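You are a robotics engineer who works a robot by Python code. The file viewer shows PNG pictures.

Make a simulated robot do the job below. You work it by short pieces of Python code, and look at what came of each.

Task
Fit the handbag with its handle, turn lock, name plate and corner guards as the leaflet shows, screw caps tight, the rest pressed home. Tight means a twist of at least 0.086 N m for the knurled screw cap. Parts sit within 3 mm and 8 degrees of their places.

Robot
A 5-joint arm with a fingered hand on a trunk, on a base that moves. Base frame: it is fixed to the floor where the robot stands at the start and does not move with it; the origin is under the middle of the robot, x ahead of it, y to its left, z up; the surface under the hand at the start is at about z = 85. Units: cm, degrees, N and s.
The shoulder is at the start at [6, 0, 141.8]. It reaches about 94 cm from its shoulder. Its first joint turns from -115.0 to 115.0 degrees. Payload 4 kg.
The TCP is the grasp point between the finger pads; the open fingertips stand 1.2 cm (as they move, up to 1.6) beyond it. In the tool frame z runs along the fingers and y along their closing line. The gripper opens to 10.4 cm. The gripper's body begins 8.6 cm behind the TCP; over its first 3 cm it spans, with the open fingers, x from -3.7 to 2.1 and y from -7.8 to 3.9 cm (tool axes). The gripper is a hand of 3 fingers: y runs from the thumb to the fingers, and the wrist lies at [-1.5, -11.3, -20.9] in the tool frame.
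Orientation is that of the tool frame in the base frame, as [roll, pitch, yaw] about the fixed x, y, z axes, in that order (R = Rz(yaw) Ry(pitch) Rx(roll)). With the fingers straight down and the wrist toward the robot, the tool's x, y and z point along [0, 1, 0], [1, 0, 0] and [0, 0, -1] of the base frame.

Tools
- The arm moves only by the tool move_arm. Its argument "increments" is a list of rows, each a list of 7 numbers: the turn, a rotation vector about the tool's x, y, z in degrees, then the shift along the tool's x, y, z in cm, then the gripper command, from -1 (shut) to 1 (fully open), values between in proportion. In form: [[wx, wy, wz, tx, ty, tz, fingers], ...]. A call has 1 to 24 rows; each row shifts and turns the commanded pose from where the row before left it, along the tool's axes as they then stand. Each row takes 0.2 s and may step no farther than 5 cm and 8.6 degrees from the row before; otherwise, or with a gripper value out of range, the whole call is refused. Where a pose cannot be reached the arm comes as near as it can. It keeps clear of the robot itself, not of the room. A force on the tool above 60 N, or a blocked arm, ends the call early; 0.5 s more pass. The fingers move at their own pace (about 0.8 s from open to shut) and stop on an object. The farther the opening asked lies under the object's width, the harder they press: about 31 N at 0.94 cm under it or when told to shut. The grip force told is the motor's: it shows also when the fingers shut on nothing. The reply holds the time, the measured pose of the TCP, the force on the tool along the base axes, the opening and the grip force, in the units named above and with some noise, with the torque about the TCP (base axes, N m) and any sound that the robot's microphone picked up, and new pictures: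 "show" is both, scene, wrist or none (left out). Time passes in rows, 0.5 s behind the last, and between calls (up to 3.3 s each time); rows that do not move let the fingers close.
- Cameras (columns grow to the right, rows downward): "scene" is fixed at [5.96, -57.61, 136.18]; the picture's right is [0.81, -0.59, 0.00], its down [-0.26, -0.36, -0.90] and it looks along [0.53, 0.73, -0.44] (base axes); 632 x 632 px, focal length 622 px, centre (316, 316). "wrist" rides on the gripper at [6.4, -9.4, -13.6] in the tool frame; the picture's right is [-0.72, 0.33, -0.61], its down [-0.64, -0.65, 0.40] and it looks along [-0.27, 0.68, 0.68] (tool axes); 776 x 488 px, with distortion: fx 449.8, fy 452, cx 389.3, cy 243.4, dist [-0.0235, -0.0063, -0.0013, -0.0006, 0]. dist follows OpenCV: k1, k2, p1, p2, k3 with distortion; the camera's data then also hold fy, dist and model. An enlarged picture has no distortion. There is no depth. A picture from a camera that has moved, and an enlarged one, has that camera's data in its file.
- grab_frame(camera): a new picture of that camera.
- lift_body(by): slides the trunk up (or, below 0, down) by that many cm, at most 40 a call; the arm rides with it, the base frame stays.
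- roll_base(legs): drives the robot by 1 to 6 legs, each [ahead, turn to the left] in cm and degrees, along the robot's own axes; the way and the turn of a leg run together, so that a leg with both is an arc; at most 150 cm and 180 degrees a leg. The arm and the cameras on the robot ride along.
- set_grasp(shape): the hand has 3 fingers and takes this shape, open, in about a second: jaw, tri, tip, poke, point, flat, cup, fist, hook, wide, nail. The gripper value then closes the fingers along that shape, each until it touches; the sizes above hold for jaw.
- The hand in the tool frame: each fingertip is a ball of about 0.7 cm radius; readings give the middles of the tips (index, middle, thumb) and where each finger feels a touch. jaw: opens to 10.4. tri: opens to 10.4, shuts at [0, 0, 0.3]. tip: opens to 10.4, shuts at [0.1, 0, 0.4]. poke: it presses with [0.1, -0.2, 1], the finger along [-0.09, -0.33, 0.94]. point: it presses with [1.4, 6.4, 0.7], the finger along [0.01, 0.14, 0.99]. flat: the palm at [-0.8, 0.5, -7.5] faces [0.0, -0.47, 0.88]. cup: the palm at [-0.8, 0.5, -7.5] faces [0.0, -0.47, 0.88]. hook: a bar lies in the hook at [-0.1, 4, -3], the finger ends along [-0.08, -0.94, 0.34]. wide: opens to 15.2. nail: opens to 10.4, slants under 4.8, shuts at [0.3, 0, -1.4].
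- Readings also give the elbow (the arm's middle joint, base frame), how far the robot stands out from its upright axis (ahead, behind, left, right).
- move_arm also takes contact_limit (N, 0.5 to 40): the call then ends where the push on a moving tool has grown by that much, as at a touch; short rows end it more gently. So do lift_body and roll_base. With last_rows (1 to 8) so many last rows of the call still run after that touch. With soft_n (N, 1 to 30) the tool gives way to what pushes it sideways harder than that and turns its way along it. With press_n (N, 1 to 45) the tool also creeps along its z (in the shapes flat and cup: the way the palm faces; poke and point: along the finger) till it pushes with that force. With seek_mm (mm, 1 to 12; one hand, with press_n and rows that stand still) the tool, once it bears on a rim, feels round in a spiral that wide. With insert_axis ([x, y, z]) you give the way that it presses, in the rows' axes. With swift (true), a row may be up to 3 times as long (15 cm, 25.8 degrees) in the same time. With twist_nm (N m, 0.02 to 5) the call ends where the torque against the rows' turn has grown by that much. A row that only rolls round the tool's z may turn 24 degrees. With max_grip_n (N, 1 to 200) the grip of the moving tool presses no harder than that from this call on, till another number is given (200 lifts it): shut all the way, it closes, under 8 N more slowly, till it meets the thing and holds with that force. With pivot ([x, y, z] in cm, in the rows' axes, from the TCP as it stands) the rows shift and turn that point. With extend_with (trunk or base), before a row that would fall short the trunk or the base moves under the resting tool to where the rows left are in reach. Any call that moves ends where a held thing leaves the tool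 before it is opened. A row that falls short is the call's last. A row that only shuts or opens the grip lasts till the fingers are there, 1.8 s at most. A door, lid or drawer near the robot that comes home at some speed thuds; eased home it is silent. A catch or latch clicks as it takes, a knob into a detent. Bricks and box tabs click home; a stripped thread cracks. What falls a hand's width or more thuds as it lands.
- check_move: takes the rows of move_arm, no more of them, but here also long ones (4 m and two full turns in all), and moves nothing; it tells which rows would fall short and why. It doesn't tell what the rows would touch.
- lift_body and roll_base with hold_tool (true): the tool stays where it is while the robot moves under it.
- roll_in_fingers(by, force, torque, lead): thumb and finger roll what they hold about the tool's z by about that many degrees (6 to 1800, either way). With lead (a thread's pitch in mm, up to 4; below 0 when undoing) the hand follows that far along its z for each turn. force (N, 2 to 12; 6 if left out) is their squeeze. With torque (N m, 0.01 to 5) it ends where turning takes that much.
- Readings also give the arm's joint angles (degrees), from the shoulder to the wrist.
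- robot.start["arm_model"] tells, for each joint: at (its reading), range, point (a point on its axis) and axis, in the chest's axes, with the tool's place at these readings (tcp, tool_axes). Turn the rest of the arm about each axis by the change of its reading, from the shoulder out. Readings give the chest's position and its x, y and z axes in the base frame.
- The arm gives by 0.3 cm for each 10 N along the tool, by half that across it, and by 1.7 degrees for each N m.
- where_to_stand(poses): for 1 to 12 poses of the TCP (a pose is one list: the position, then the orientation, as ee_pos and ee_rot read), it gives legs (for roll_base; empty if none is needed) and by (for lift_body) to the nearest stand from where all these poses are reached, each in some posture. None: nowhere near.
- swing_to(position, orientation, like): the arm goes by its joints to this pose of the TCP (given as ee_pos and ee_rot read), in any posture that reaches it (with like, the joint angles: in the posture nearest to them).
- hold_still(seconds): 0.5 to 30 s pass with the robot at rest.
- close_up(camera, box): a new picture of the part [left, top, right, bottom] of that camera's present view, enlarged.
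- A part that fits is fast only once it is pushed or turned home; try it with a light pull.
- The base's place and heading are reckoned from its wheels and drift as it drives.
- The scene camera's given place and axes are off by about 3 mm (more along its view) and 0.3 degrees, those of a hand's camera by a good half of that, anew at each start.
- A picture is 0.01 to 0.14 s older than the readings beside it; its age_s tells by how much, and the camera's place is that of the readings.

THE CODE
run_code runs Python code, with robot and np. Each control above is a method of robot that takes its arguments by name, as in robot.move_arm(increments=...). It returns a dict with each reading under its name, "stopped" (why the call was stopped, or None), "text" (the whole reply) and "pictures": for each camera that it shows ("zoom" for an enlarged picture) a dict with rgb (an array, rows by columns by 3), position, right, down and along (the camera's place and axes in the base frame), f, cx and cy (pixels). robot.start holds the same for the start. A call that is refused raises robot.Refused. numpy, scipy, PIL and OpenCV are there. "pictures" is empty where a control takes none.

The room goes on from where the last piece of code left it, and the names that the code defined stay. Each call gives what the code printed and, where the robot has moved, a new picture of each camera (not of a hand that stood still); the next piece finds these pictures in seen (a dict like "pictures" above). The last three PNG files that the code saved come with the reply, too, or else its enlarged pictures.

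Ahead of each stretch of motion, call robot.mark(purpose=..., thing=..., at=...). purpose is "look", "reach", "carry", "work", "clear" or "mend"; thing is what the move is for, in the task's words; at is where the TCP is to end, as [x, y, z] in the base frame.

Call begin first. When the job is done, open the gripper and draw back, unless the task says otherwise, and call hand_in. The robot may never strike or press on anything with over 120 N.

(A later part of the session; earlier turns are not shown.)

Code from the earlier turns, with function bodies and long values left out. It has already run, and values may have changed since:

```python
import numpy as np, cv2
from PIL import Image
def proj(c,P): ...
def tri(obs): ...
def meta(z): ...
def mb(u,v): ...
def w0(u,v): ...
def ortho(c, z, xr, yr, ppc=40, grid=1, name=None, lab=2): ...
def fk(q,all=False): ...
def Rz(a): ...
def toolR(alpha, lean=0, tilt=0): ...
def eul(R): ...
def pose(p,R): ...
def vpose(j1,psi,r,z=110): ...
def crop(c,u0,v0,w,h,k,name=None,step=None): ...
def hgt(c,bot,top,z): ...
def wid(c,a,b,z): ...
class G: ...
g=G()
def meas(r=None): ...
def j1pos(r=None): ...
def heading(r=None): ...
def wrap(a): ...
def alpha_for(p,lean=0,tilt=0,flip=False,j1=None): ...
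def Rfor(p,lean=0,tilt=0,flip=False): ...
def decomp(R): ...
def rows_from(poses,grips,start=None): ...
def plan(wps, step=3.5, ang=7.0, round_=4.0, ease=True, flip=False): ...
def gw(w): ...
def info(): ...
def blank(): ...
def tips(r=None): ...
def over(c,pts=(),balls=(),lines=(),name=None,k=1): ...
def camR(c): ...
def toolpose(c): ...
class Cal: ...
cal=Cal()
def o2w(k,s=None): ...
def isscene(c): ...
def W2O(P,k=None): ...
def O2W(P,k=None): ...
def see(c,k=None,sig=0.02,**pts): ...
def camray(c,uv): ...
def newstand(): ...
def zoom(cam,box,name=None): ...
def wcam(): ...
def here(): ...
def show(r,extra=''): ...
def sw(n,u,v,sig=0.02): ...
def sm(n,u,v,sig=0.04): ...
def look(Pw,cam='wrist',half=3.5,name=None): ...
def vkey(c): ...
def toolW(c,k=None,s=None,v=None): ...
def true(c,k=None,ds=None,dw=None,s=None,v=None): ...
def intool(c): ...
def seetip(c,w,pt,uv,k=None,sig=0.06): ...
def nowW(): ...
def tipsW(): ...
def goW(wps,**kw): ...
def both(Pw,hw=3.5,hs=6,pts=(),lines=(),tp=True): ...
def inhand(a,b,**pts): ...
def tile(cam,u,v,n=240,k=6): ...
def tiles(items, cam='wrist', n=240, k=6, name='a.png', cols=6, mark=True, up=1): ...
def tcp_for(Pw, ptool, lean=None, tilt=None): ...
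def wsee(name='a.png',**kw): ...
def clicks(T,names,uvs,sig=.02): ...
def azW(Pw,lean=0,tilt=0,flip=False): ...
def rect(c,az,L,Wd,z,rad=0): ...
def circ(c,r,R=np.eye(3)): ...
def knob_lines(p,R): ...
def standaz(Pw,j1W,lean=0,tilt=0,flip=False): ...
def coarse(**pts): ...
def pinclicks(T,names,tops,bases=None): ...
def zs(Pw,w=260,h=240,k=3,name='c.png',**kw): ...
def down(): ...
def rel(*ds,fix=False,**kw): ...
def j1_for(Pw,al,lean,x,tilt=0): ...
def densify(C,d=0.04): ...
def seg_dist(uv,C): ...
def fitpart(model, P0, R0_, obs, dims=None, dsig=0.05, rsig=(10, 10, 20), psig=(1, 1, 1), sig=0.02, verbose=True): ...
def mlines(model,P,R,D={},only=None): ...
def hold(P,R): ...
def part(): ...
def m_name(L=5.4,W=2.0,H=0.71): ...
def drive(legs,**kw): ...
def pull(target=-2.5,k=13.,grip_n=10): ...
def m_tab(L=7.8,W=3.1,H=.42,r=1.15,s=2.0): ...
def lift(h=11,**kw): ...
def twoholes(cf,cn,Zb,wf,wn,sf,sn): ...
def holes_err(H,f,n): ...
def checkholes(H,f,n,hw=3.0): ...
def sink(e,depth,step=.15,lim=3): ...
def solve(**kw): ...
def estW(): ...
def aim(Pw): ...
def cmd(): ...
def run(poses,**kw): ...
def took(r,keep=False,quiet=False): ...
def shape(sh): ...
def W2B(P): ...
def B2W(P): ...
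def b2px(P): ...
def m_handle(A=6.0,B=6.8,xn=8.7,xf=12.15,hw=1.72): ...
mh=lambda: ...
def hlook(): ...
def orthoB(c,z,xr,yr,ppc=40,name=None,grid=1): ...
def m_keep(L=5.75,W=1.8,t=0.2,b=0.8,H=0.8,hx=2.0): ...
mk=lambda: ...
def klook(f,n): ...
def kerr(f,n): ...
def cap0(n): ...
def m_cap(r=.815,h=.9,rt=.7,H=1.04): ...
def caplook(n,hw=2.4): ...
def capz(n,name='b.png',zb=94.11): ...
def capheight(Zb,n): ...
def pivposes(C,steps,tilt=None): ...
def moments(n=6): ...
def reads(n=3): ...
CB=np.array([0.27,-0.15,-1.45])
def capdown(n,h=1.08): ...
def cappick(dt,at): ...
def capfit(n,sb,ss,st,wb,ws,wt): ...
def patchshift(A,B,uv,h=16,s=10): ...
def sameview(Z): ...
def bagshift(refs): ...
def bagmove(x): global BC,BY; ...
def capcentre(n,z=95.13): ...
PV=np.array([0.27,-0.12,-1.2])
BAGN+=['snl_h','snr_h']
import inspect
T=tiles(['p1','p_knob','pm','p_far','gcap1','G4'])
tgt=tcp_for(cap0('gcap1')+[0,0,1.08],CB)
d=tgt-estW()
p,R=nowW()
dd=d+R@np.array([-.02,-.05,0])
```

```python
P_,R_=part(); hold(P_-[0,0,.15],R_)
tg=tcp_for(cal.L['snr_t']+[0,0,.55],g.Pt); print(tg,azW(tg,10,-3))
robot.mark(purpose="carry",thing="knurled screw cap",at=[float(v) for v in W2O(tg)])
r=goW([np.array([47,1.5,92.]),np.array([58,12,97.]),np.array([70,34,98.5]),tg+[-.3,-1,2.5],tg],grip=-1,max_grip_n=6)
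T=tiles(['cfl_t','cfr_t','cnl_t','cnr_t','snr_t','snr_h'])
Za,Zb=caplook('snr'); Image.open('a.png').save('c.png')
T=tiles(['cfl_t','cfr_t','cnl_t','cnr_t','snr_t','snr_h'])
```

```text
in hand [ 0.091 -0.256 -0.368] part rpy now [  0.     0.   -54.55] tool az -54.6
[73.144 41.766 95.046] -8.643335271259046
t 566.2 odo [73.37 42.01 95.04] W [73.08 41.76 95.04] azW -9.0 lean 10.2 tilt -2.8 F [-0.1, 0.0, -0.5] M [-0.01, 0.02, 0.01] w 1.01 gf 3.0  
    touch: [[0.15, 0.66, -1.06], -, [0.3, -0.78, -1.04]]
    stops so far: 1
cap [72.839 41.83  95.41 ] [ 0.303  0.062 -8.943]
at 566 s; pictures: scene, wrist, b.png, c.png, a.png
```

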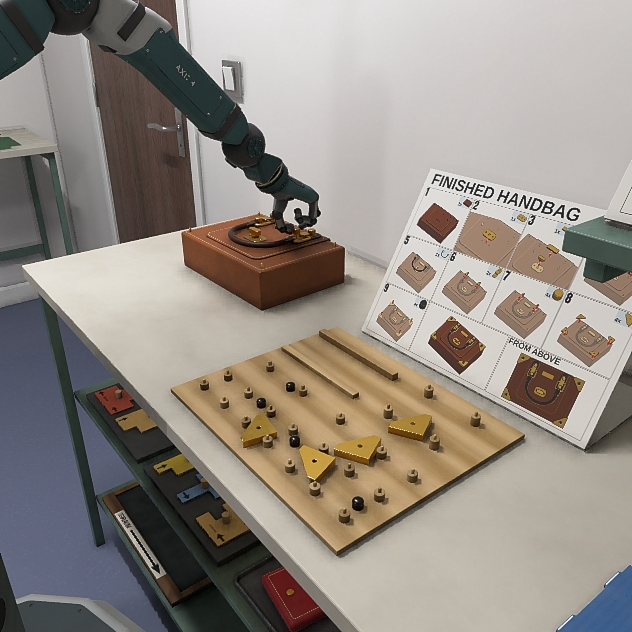

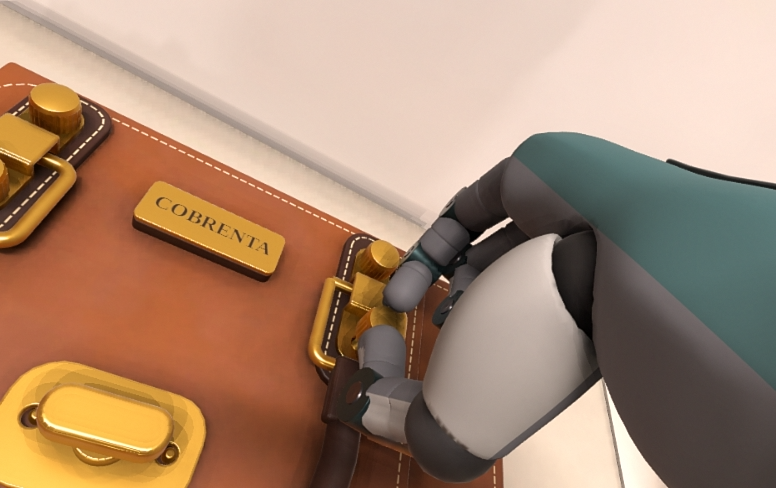

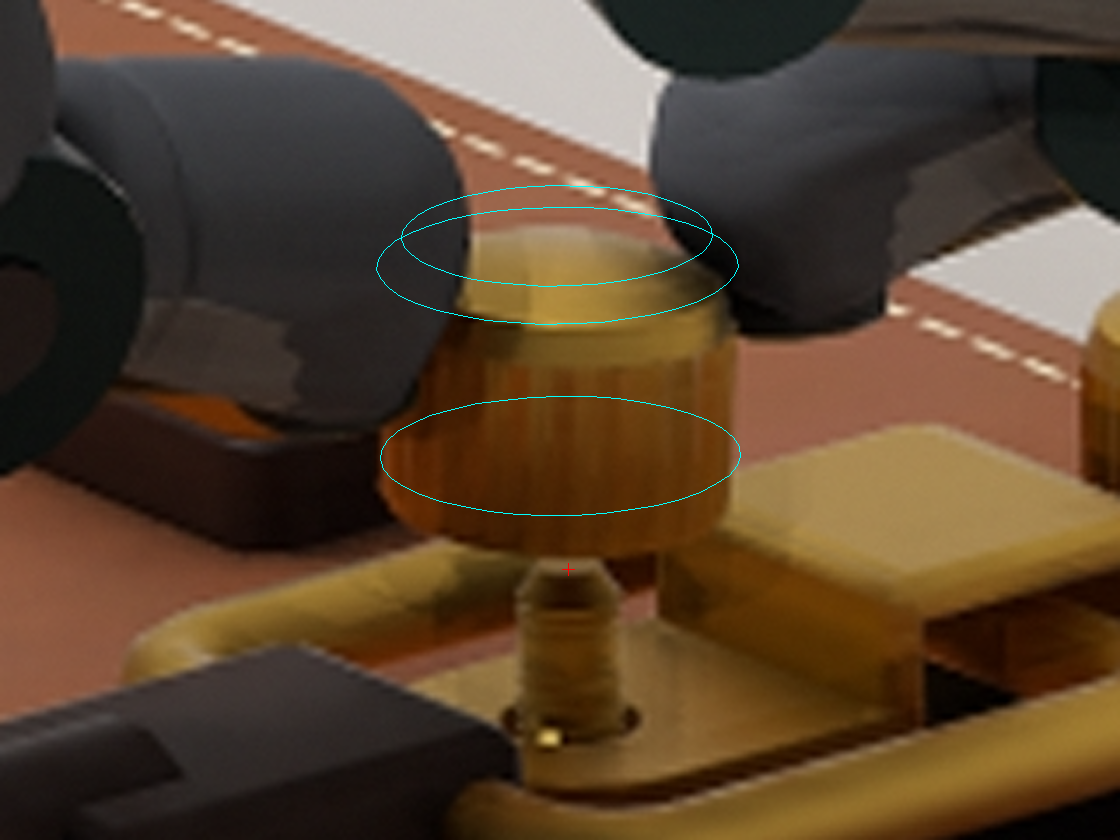

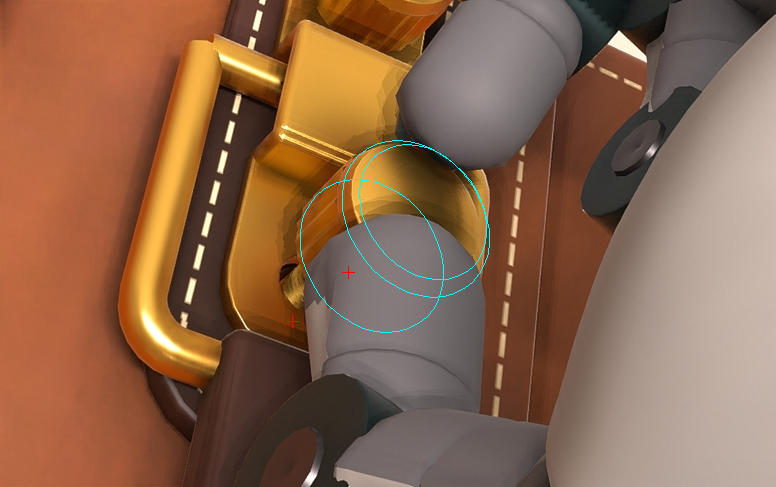

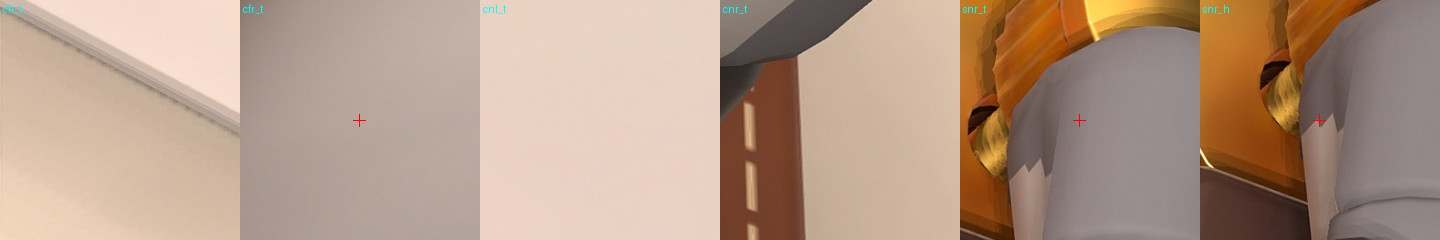

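```python
for n in ['sfl','sfr','snl']:
    cal.L[n+'_c']=cal.L[n+'_t']*[1,1,0]+[0,0,95.15]
    if n+'_c' not in BAGN: 
        try: BAGN.append(n+'_c')
        except Exception as e: print(e,type(BAGN))
T=tiles(['sfl_c','sfr_c','pl_t','pr_t','snr_h'],n=360,k=5,cols=3)
```

```text
at 566 s; pictures: a.png
```

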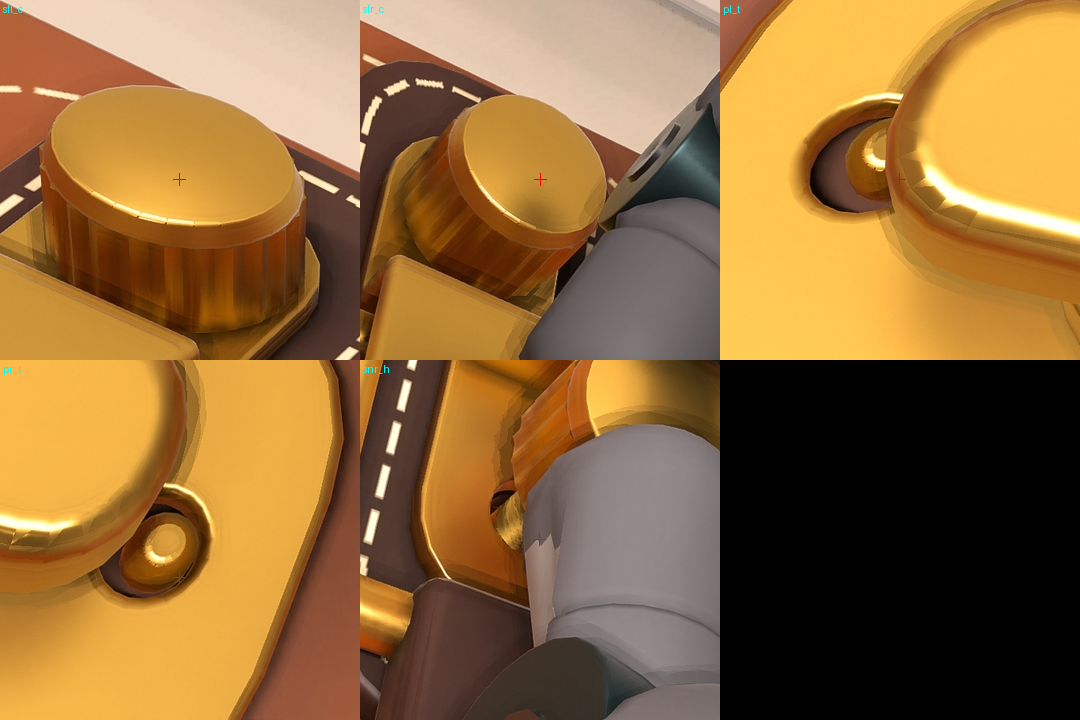

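```python
clicks(T,['sfl_c','sfr_c','pl_t','pr_t','snr_h'],[(172,155),(534,164),(883,147),(167,542),(520,519)],sig=.03)
solve(only=cal.k); print(nowW()[0])
P_,R_=part(); hold(P_-[0,0,.2],R_)
Za,Zb=caplook('snr')
```

```text
rms cm 0.034 worst [(('pn', 17, 'W'), [0.06, -0.01]), (('p1', 17, 'W'), [-0.05, 0.02]), (('pe', 17, 'W'), [-0.0, -0.05])]
stand 17 [-0.304 -0.297  0.026] view [-0.07  -0.141 -0.024 -0.033  0.003  0.048]
[72.988 41.608 95.02 ]
in hand [ 0.056 -0.266 -0.171] part rpy now [ 0.27   0.06  -8.876] tool az -8.9
cap [72.721 41.675 95.185] [ 0.27   0.06  -8.876]
at 566 s; pictures: a.png, b.png
```

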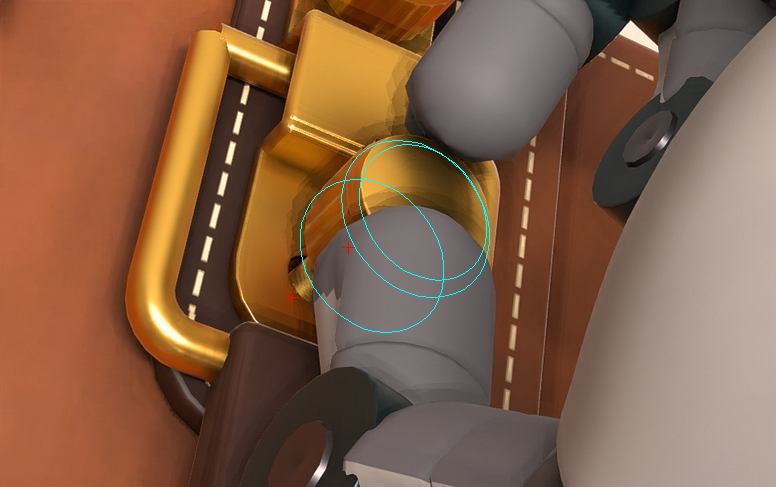

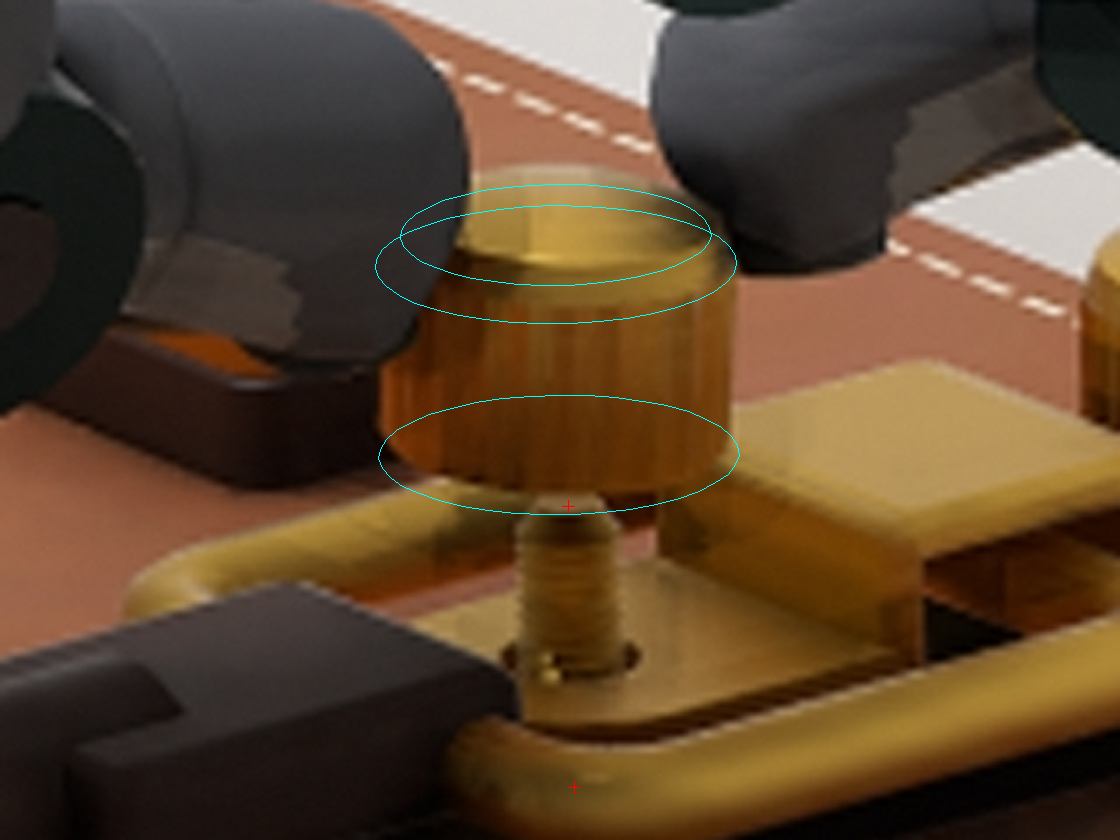

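```python
e=capfit('snr',[(400,462),(450,481),(520,492),(600,492),(670,481),(715,458),(381,430),(734,428)],[(470,297),(540,306),(620,303),(690,289),(725,268)],[(500,171),(560,165),(630,173),(680,192),(500,258),(560,265),(630,260),(690,243)],
 [(307,222),(303,243)],[(349,175),(347,200),(355,222)],[(362,175),(375,146),(405,136),(361,200),(368,213),(491,205),(491,235)])
```

```text
fit P [72.741 41.697 95.265] rpy [ 0.225  1.345 -8.871] {} rms 0.019 max 0.047 sd [0.014 0.013 0.007 0.552 0.578 0.1  ]
in hand [ 0.094 -0.245 -0.245] part rpy now [ 0.225  1.345 -8.871] tool az -8.9
[ 0.135  0.137 -0.405]
at 566 s; pictures: a.png, b.png
```

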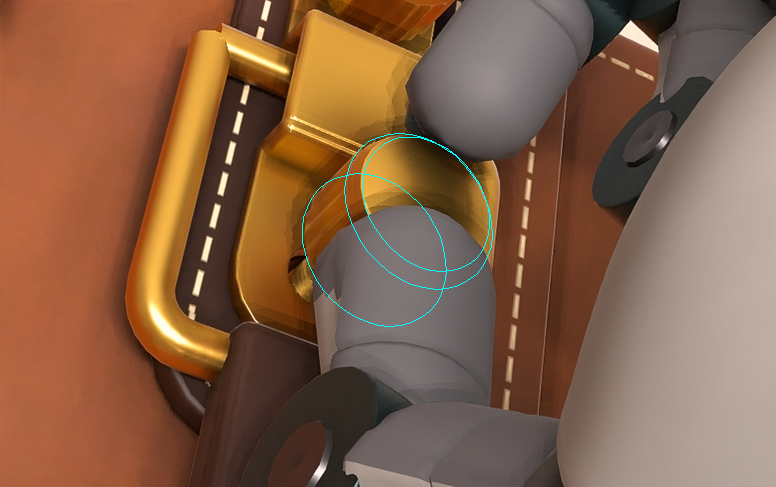

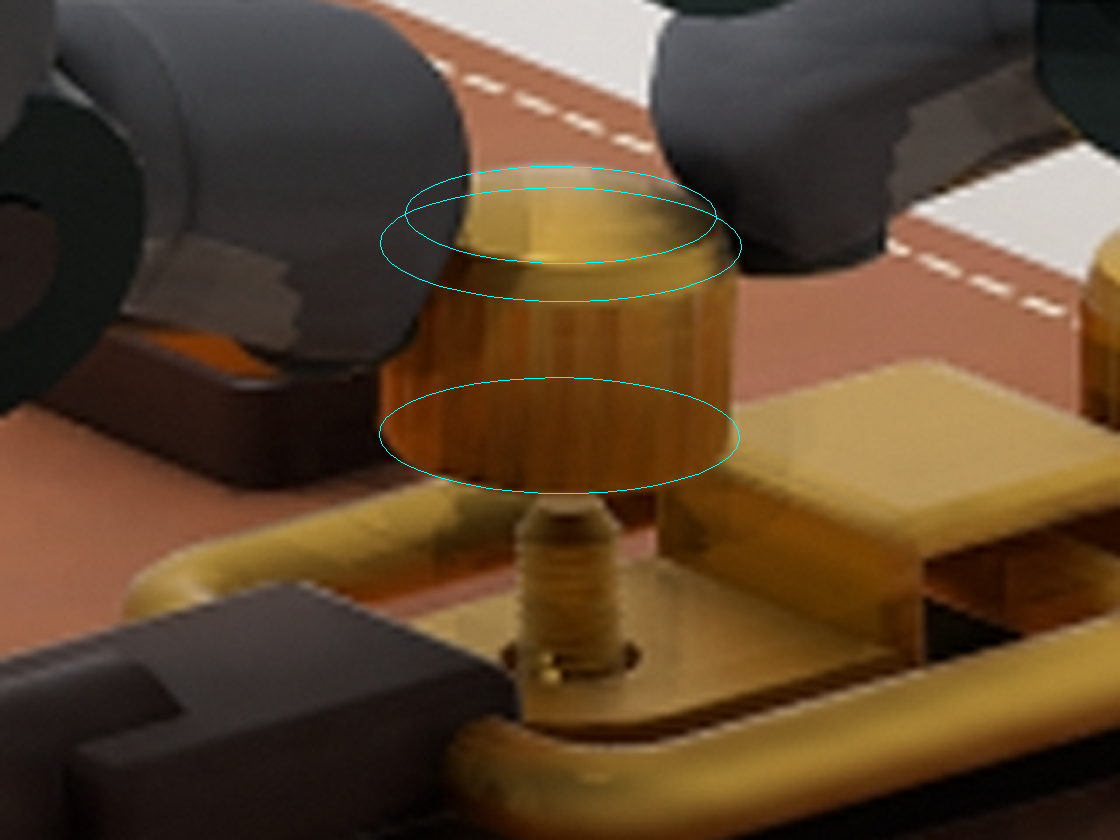

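```python
r=rel([e[0],e[1],-.1],[0,0,-.15],[0,0,0],grip=-1,max_grip_n=6)
Za,Zb=caplook('snr'); Image.open('a.png').save('c.png')
T=tiles(['sfl_c','sfr_c','pl_t','pr_t','snr_h'],n=360,k=5,cols=3)
```

```text
t 566.9 odo [73.57 42.05 94.83] W [73.27 41.78 94.83] azW -9.0 lean 10.2 tilt -3.0 F [0.0, -1.2, -0.1] M [0.0, 0.03, 0.05] w 1.00 gf 3.5  
    touch: [[0.24, 0.69, -1.05], -, [0.26, -0.9, -1.12]]
    stops so far: 1
cap [72.911 41.843 95.03 ] [ 0.286  1.18  -8.964]
at 567 s; pictures: scene, wrist, b.png, c.png, a.png
```

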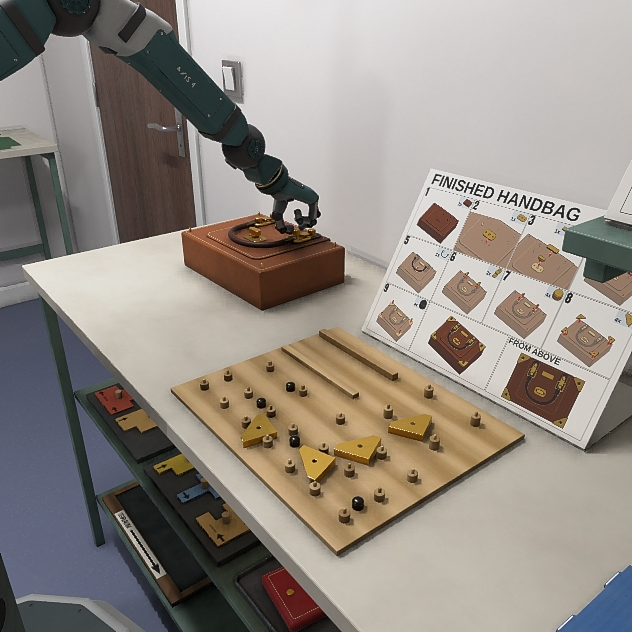

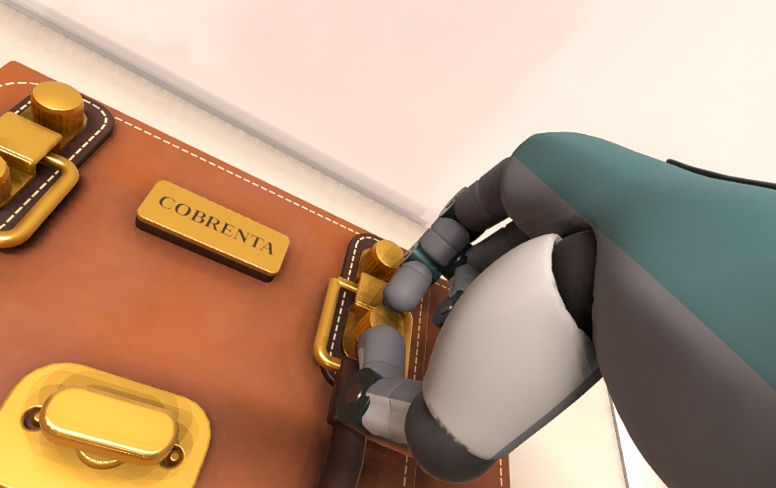

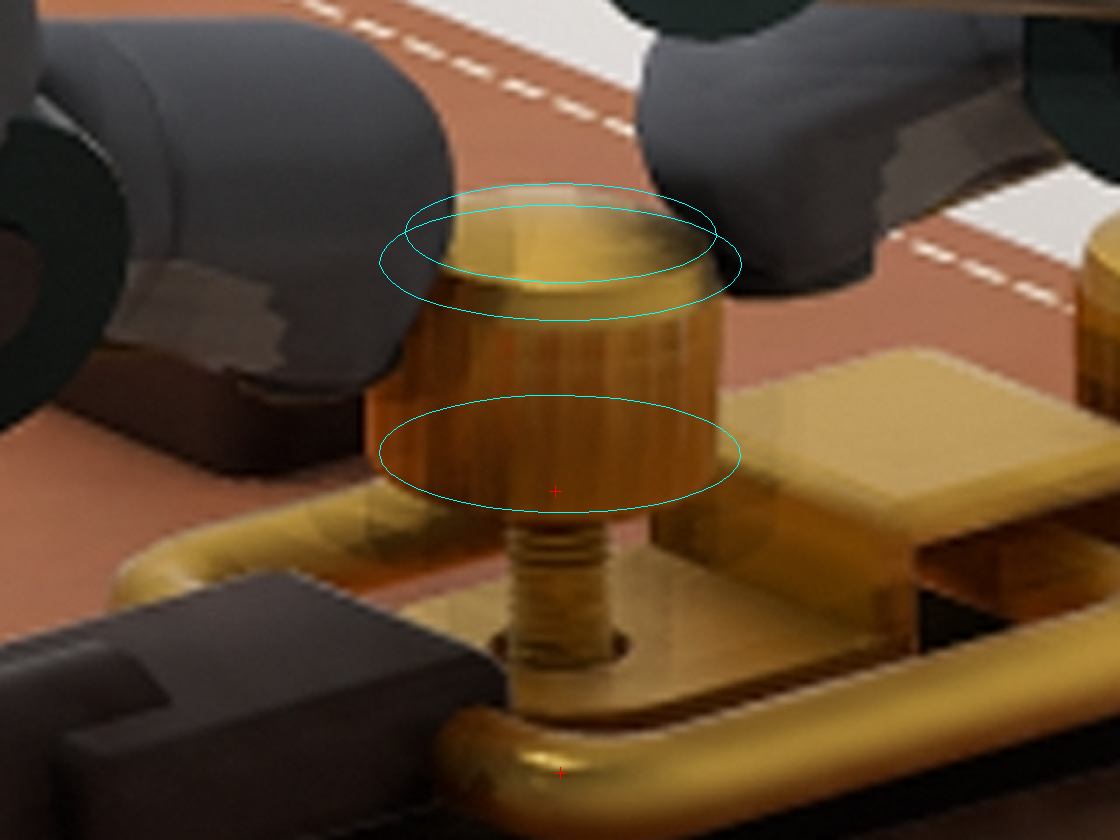

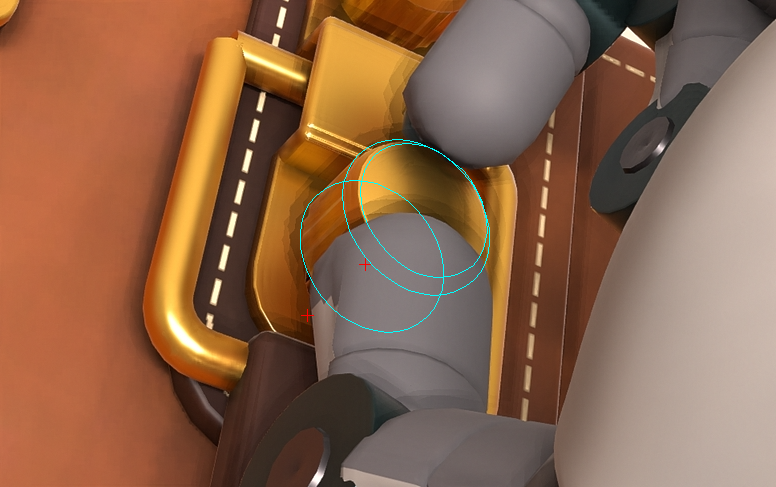

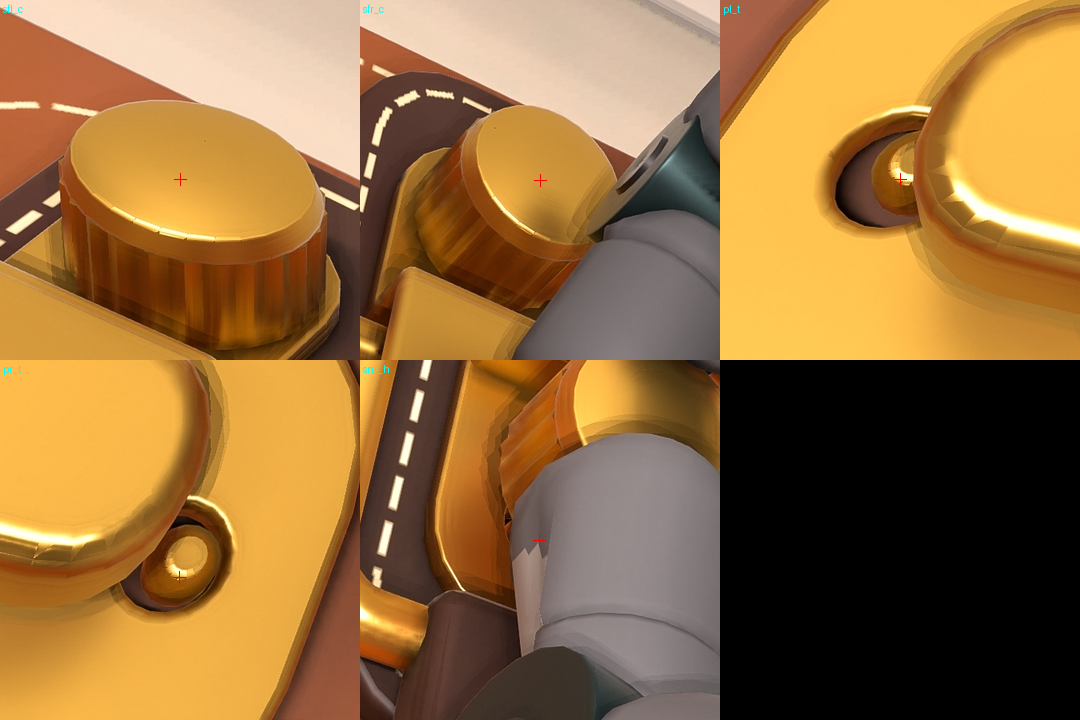

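```python
clicks(T,['sfl_c','sfr_c','pl_t','pr_t'],[(193,171),(547,174),(908,160),(188,553)],sig=.03)
solve(only=cal.k); print(nowW()[0])
e=capfit('snr',[(385,487),(435,507),(505,520),(590,520),(655,508),(700,486),(366,455),(720,453)],[(460,320),(530,328),(610,325),(680,311),(712,290)],[(490,191),(550,187),(615,195),(665,212),(490,281),(550,288),(620,282),(680,264)],
 [(305,225),(301,248)],[(346,180),(344,205),(352,228)],[(360,180),(373,152),(403,142),(359,205),(366,219),(489,212),(489,240)])
```

```text
rms cm 0.033 worst [(('pn', 17, 'W'), [0.06, -0.01]), (('p1', 17, 'W'), [-0.05, 0.02]), (('pe', 17, 'W'), [-0.0, -0.05])]
stand 17 [-0.331 -0.33   0.053] view [-0.164 -0.028 -0.072 -0.007 -0.005  0.056]
[73.069 41.756 94.76 ]
fit P [72.83  41.85  95.018] rpy [ 0.197  1.078 -8.882] {} rms 0.015 max 0.036 sd [0.014 0.013 0.006 0.55  0.568 0.1  ]
in hand [ 0.103 -0.237 -0.257] part rpy now [ 0.197  1.078 -8.882] tool az -8.9
[ 0.046 -0.017 -0.158]
at 567 s; pictures: a.png, b.png
```

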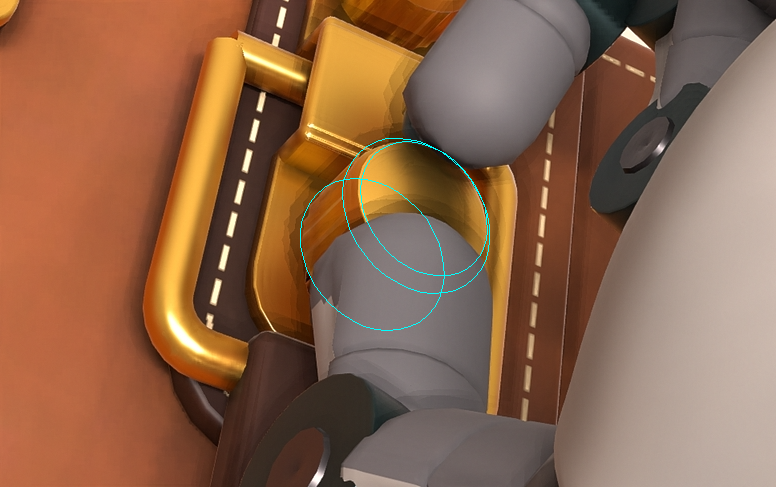

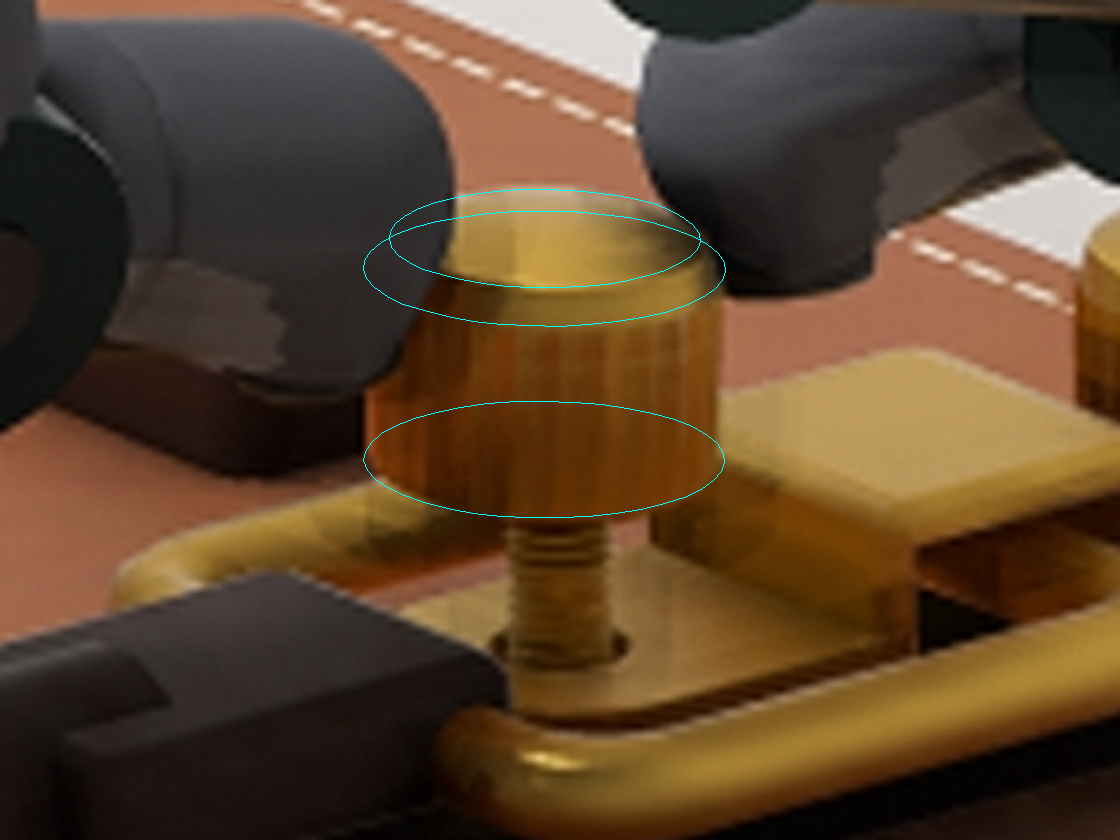

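```python
r=rel([e[0],e[1],-.06],*[[0,0,-.13]]*6,grip=-1,max_grip_n=6,contact_limit=2.5)
Za,Zb=caplook('snr')
```

```text
t 568.9 odo [73.53 42.08 94.3 ] W [73.19 41.82 94.3 ] azW -8.9 lean 10.2 tilt -3.0 F [-0.5, -1.2, 1.2] M [-0.03, 0.02, -0.02] w 1.00 gf 3.0 STOP: stopped in row 7: the force on the tool changed by as much as was asked; the commanded pose now lies on the row's line, as far along as the tool got 
    touch: [[0.05, 0.67, -0.9], -, [0.14, -0.87, -0.93]]
    stops so far: 1
    stopped in row 7: the force on the tool changed by as much as was asked; the commanded pose now lies on the row's line, as far along as the tool got
cap [72.947 41.914 94.56 ] [ 0.209  1.081 -8.911]
at 569 s; pictures: scene, wrist, a.png, b.png
```

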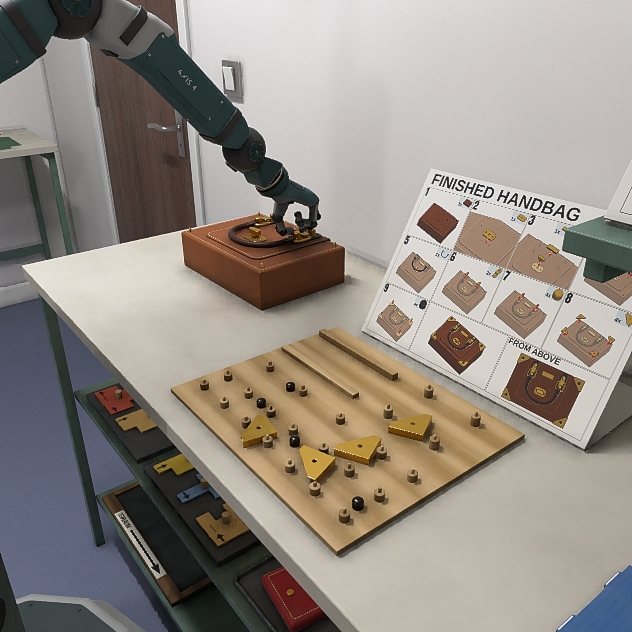

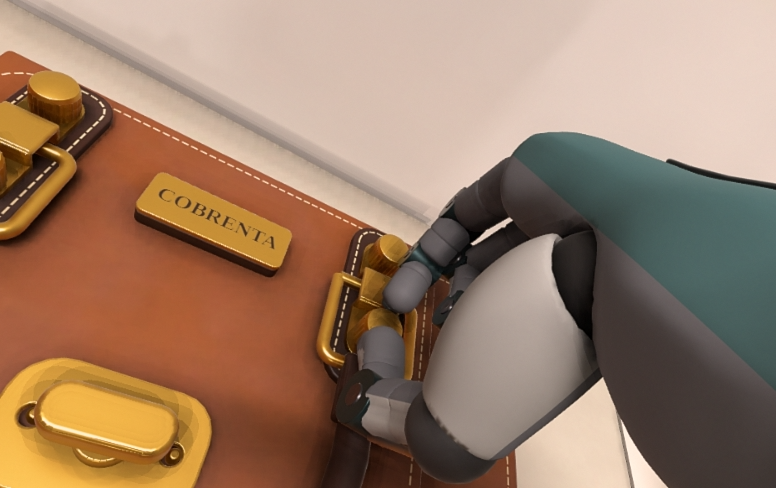

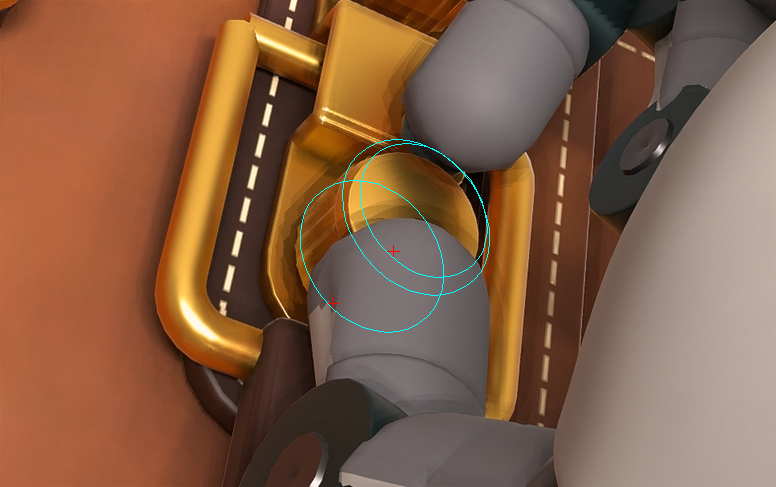

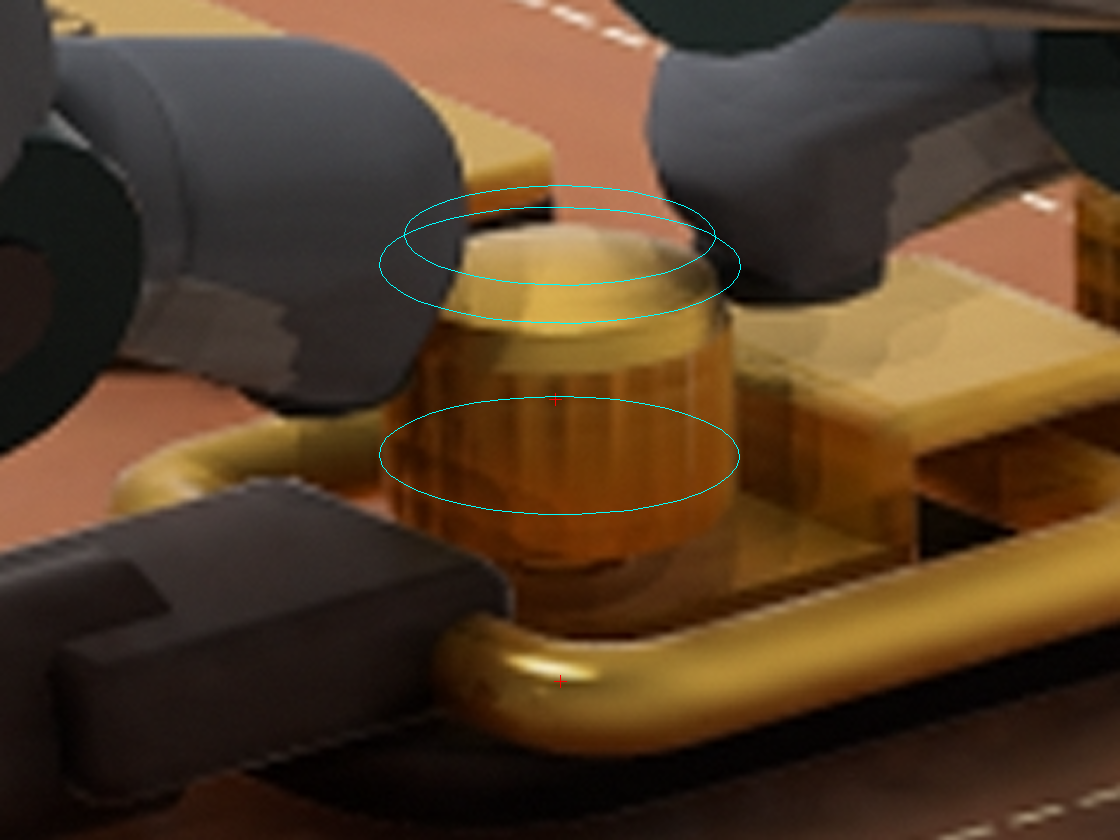

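```python
T=tiles(['sfl_c','sfr_c','pl_t','pr_t'],n=360,k=5,cols=2)
```

```text
at 569 s; pictures: a.png
```

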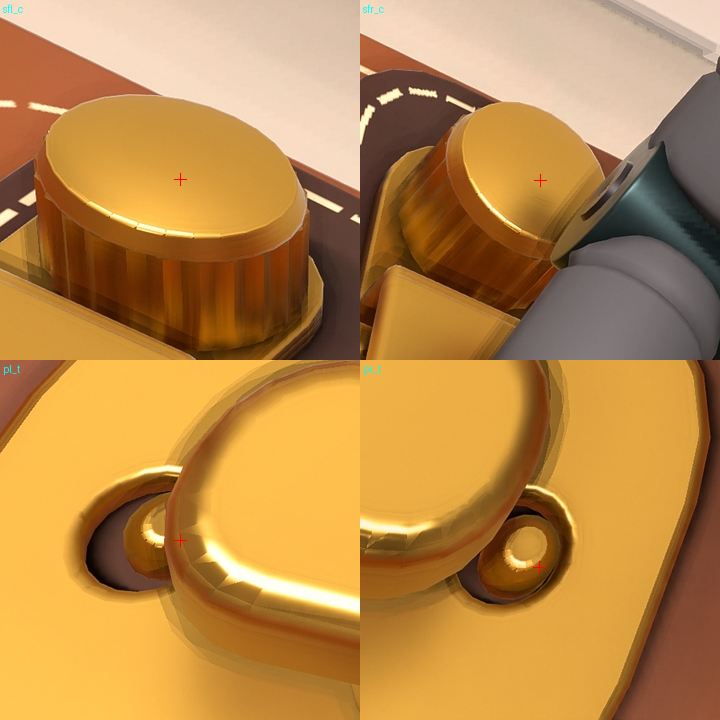

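```python
clicks(T,['sfl_c','sfr_c','pl_t','pr_t'],[(172,166),(532,171),(161,521),(527,545)],sig=.03)
solve(only=cal.k); print(nowW()[0])
CP=capcentre('snr',z=95.2); print(CP)
robot.mark(purpose="work",thing="knurled screw cap",at=[float(v) for v in pivposes(CP,[(0,0)])[0][0]])
r=run([g.cmd]+pivposes(CP,[(9,.25),(6,.2),(3,.1),(0,0),(0,0)]),grip=gw(1.85),max_grip_n=6)
g.lean=0
Zb=capz('snr',zb=94.37)
T=tiles(['sfl_c','sfr_c','pl_t','pr_t'],n=360,k=5,cols=2)
```

```text
rms cm 0.032 worst [(('pn', 17, 'W'), [0.06, -0.01]), (('p1', 17, 'W'), [-0.05, 0.02]), (('pe', 17, 'W'), [-0.0, -0.05])]
stand 17 [-0.339 -0.351  0.062] view [-0.047 -0.105 -0.014 -0.007 -0.007  0.032]
[73.13  41.706 94.288]
cap axis in tool [ 0.25  -0.222 -0.895] TCP [73.13  41.706 94.288]
[73.274 42.209 95.214]
t 570.9 odo [73.6  41.98 94.02] W [73.25 41.71 94.02] azW 4.1 lean -0.1 tilt -3.2 F [-0.4, 0.4, -0.8] M [0.02, -0.07, 0.01] w 1.86 gf 0.1  
    stops so far: 1
at 571 s; pictures: scene, wrist, b.png, a.png
```

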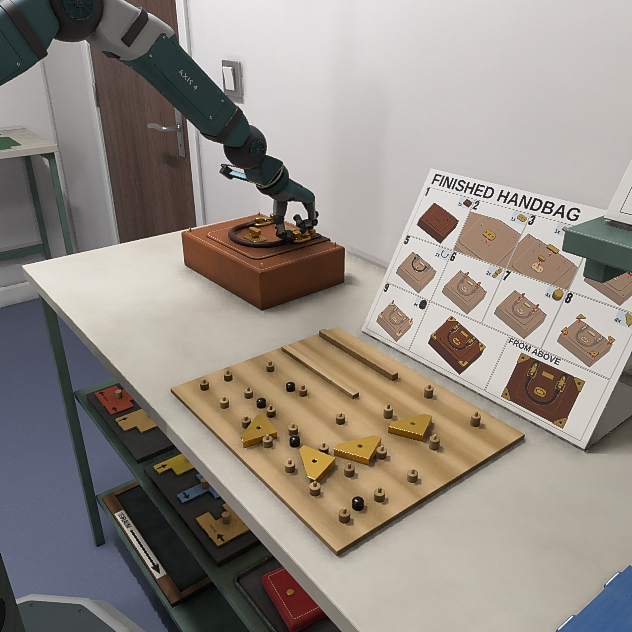

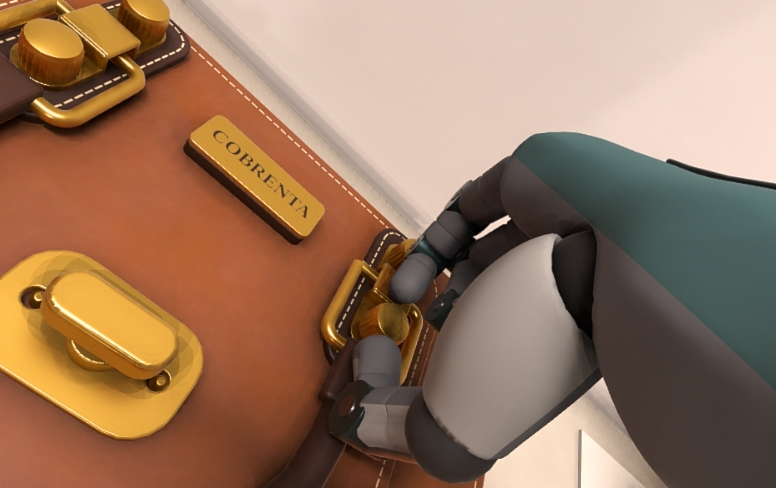

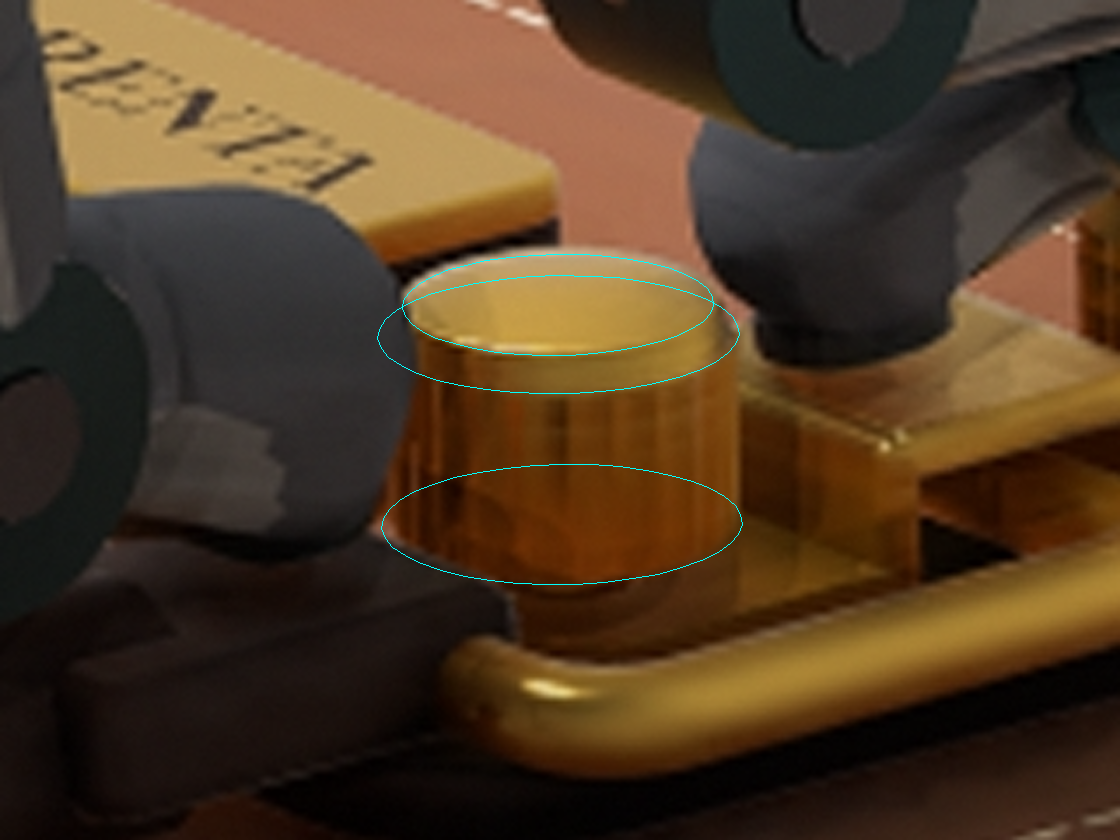

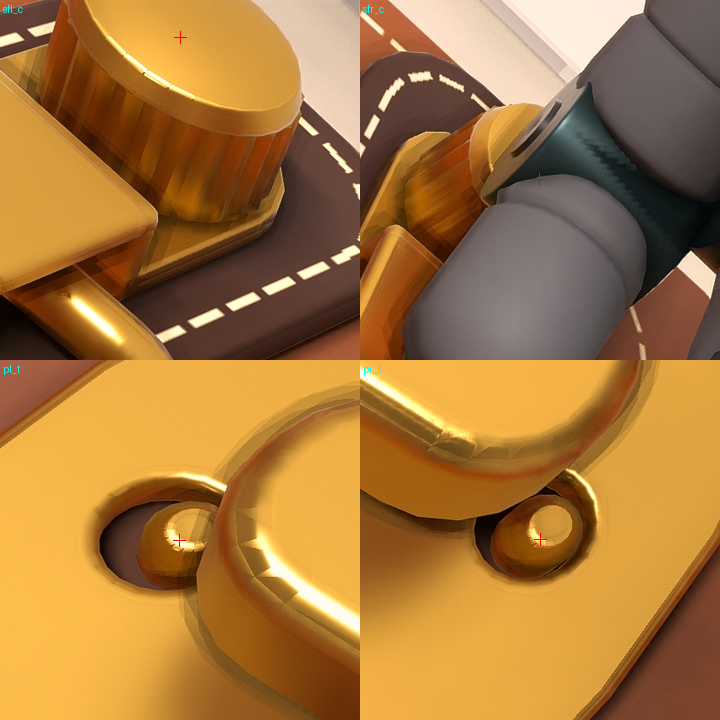

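```python
clicks(T,[None,None,'pl_t','pr_t'],[None,None,(191,524),(551,521)],sig=.03)
solve(only=cal.k)
p,R=nowW(); cw=cal.L['snr_t']*[1,1,0]+[0,0,95.2]; ct=R.T@(cw-p); print(p,ct)
assert np.linalg.norm(ct[:2]-PV[:2])<.13
r=robot.roll_in_fingers(by=450,force=7,lead=0.1); took(r)
Zb=capz('snr',zb=94.24)
```

```text
rms cm 0.032 worst [(('pn', 17, 'W'), [0.06, -0.01]), (('p1', 17, 'W'), [-0.05, 0.02]), (('pe', 17, 'W'), [-0.0, -0.05])]
stand 17 [-0.357 -0.371  0.072] view [-0.184 -0.112 -0.056 -0.003 -0.003  0.013]
[73.045 41.59  93.966] [ 0.253 -0.081 -1.241]
t 597.3 odo [73.6  41.96 94.04] W [73.23 41.68 94.04] azW 4.0 lean -0.0 tilt -3.3 F [0.6, 0.4, -0.2] M [0.02, 0.0, 0.01] w 1.71 gf 0.1  
    mean force: [0.52, 0.93, 0.39]
    stops so far: 1
    fingers rolled: 449.0
    strokes: 12
at 597 s; pictures: scene, wrist, b.png
```

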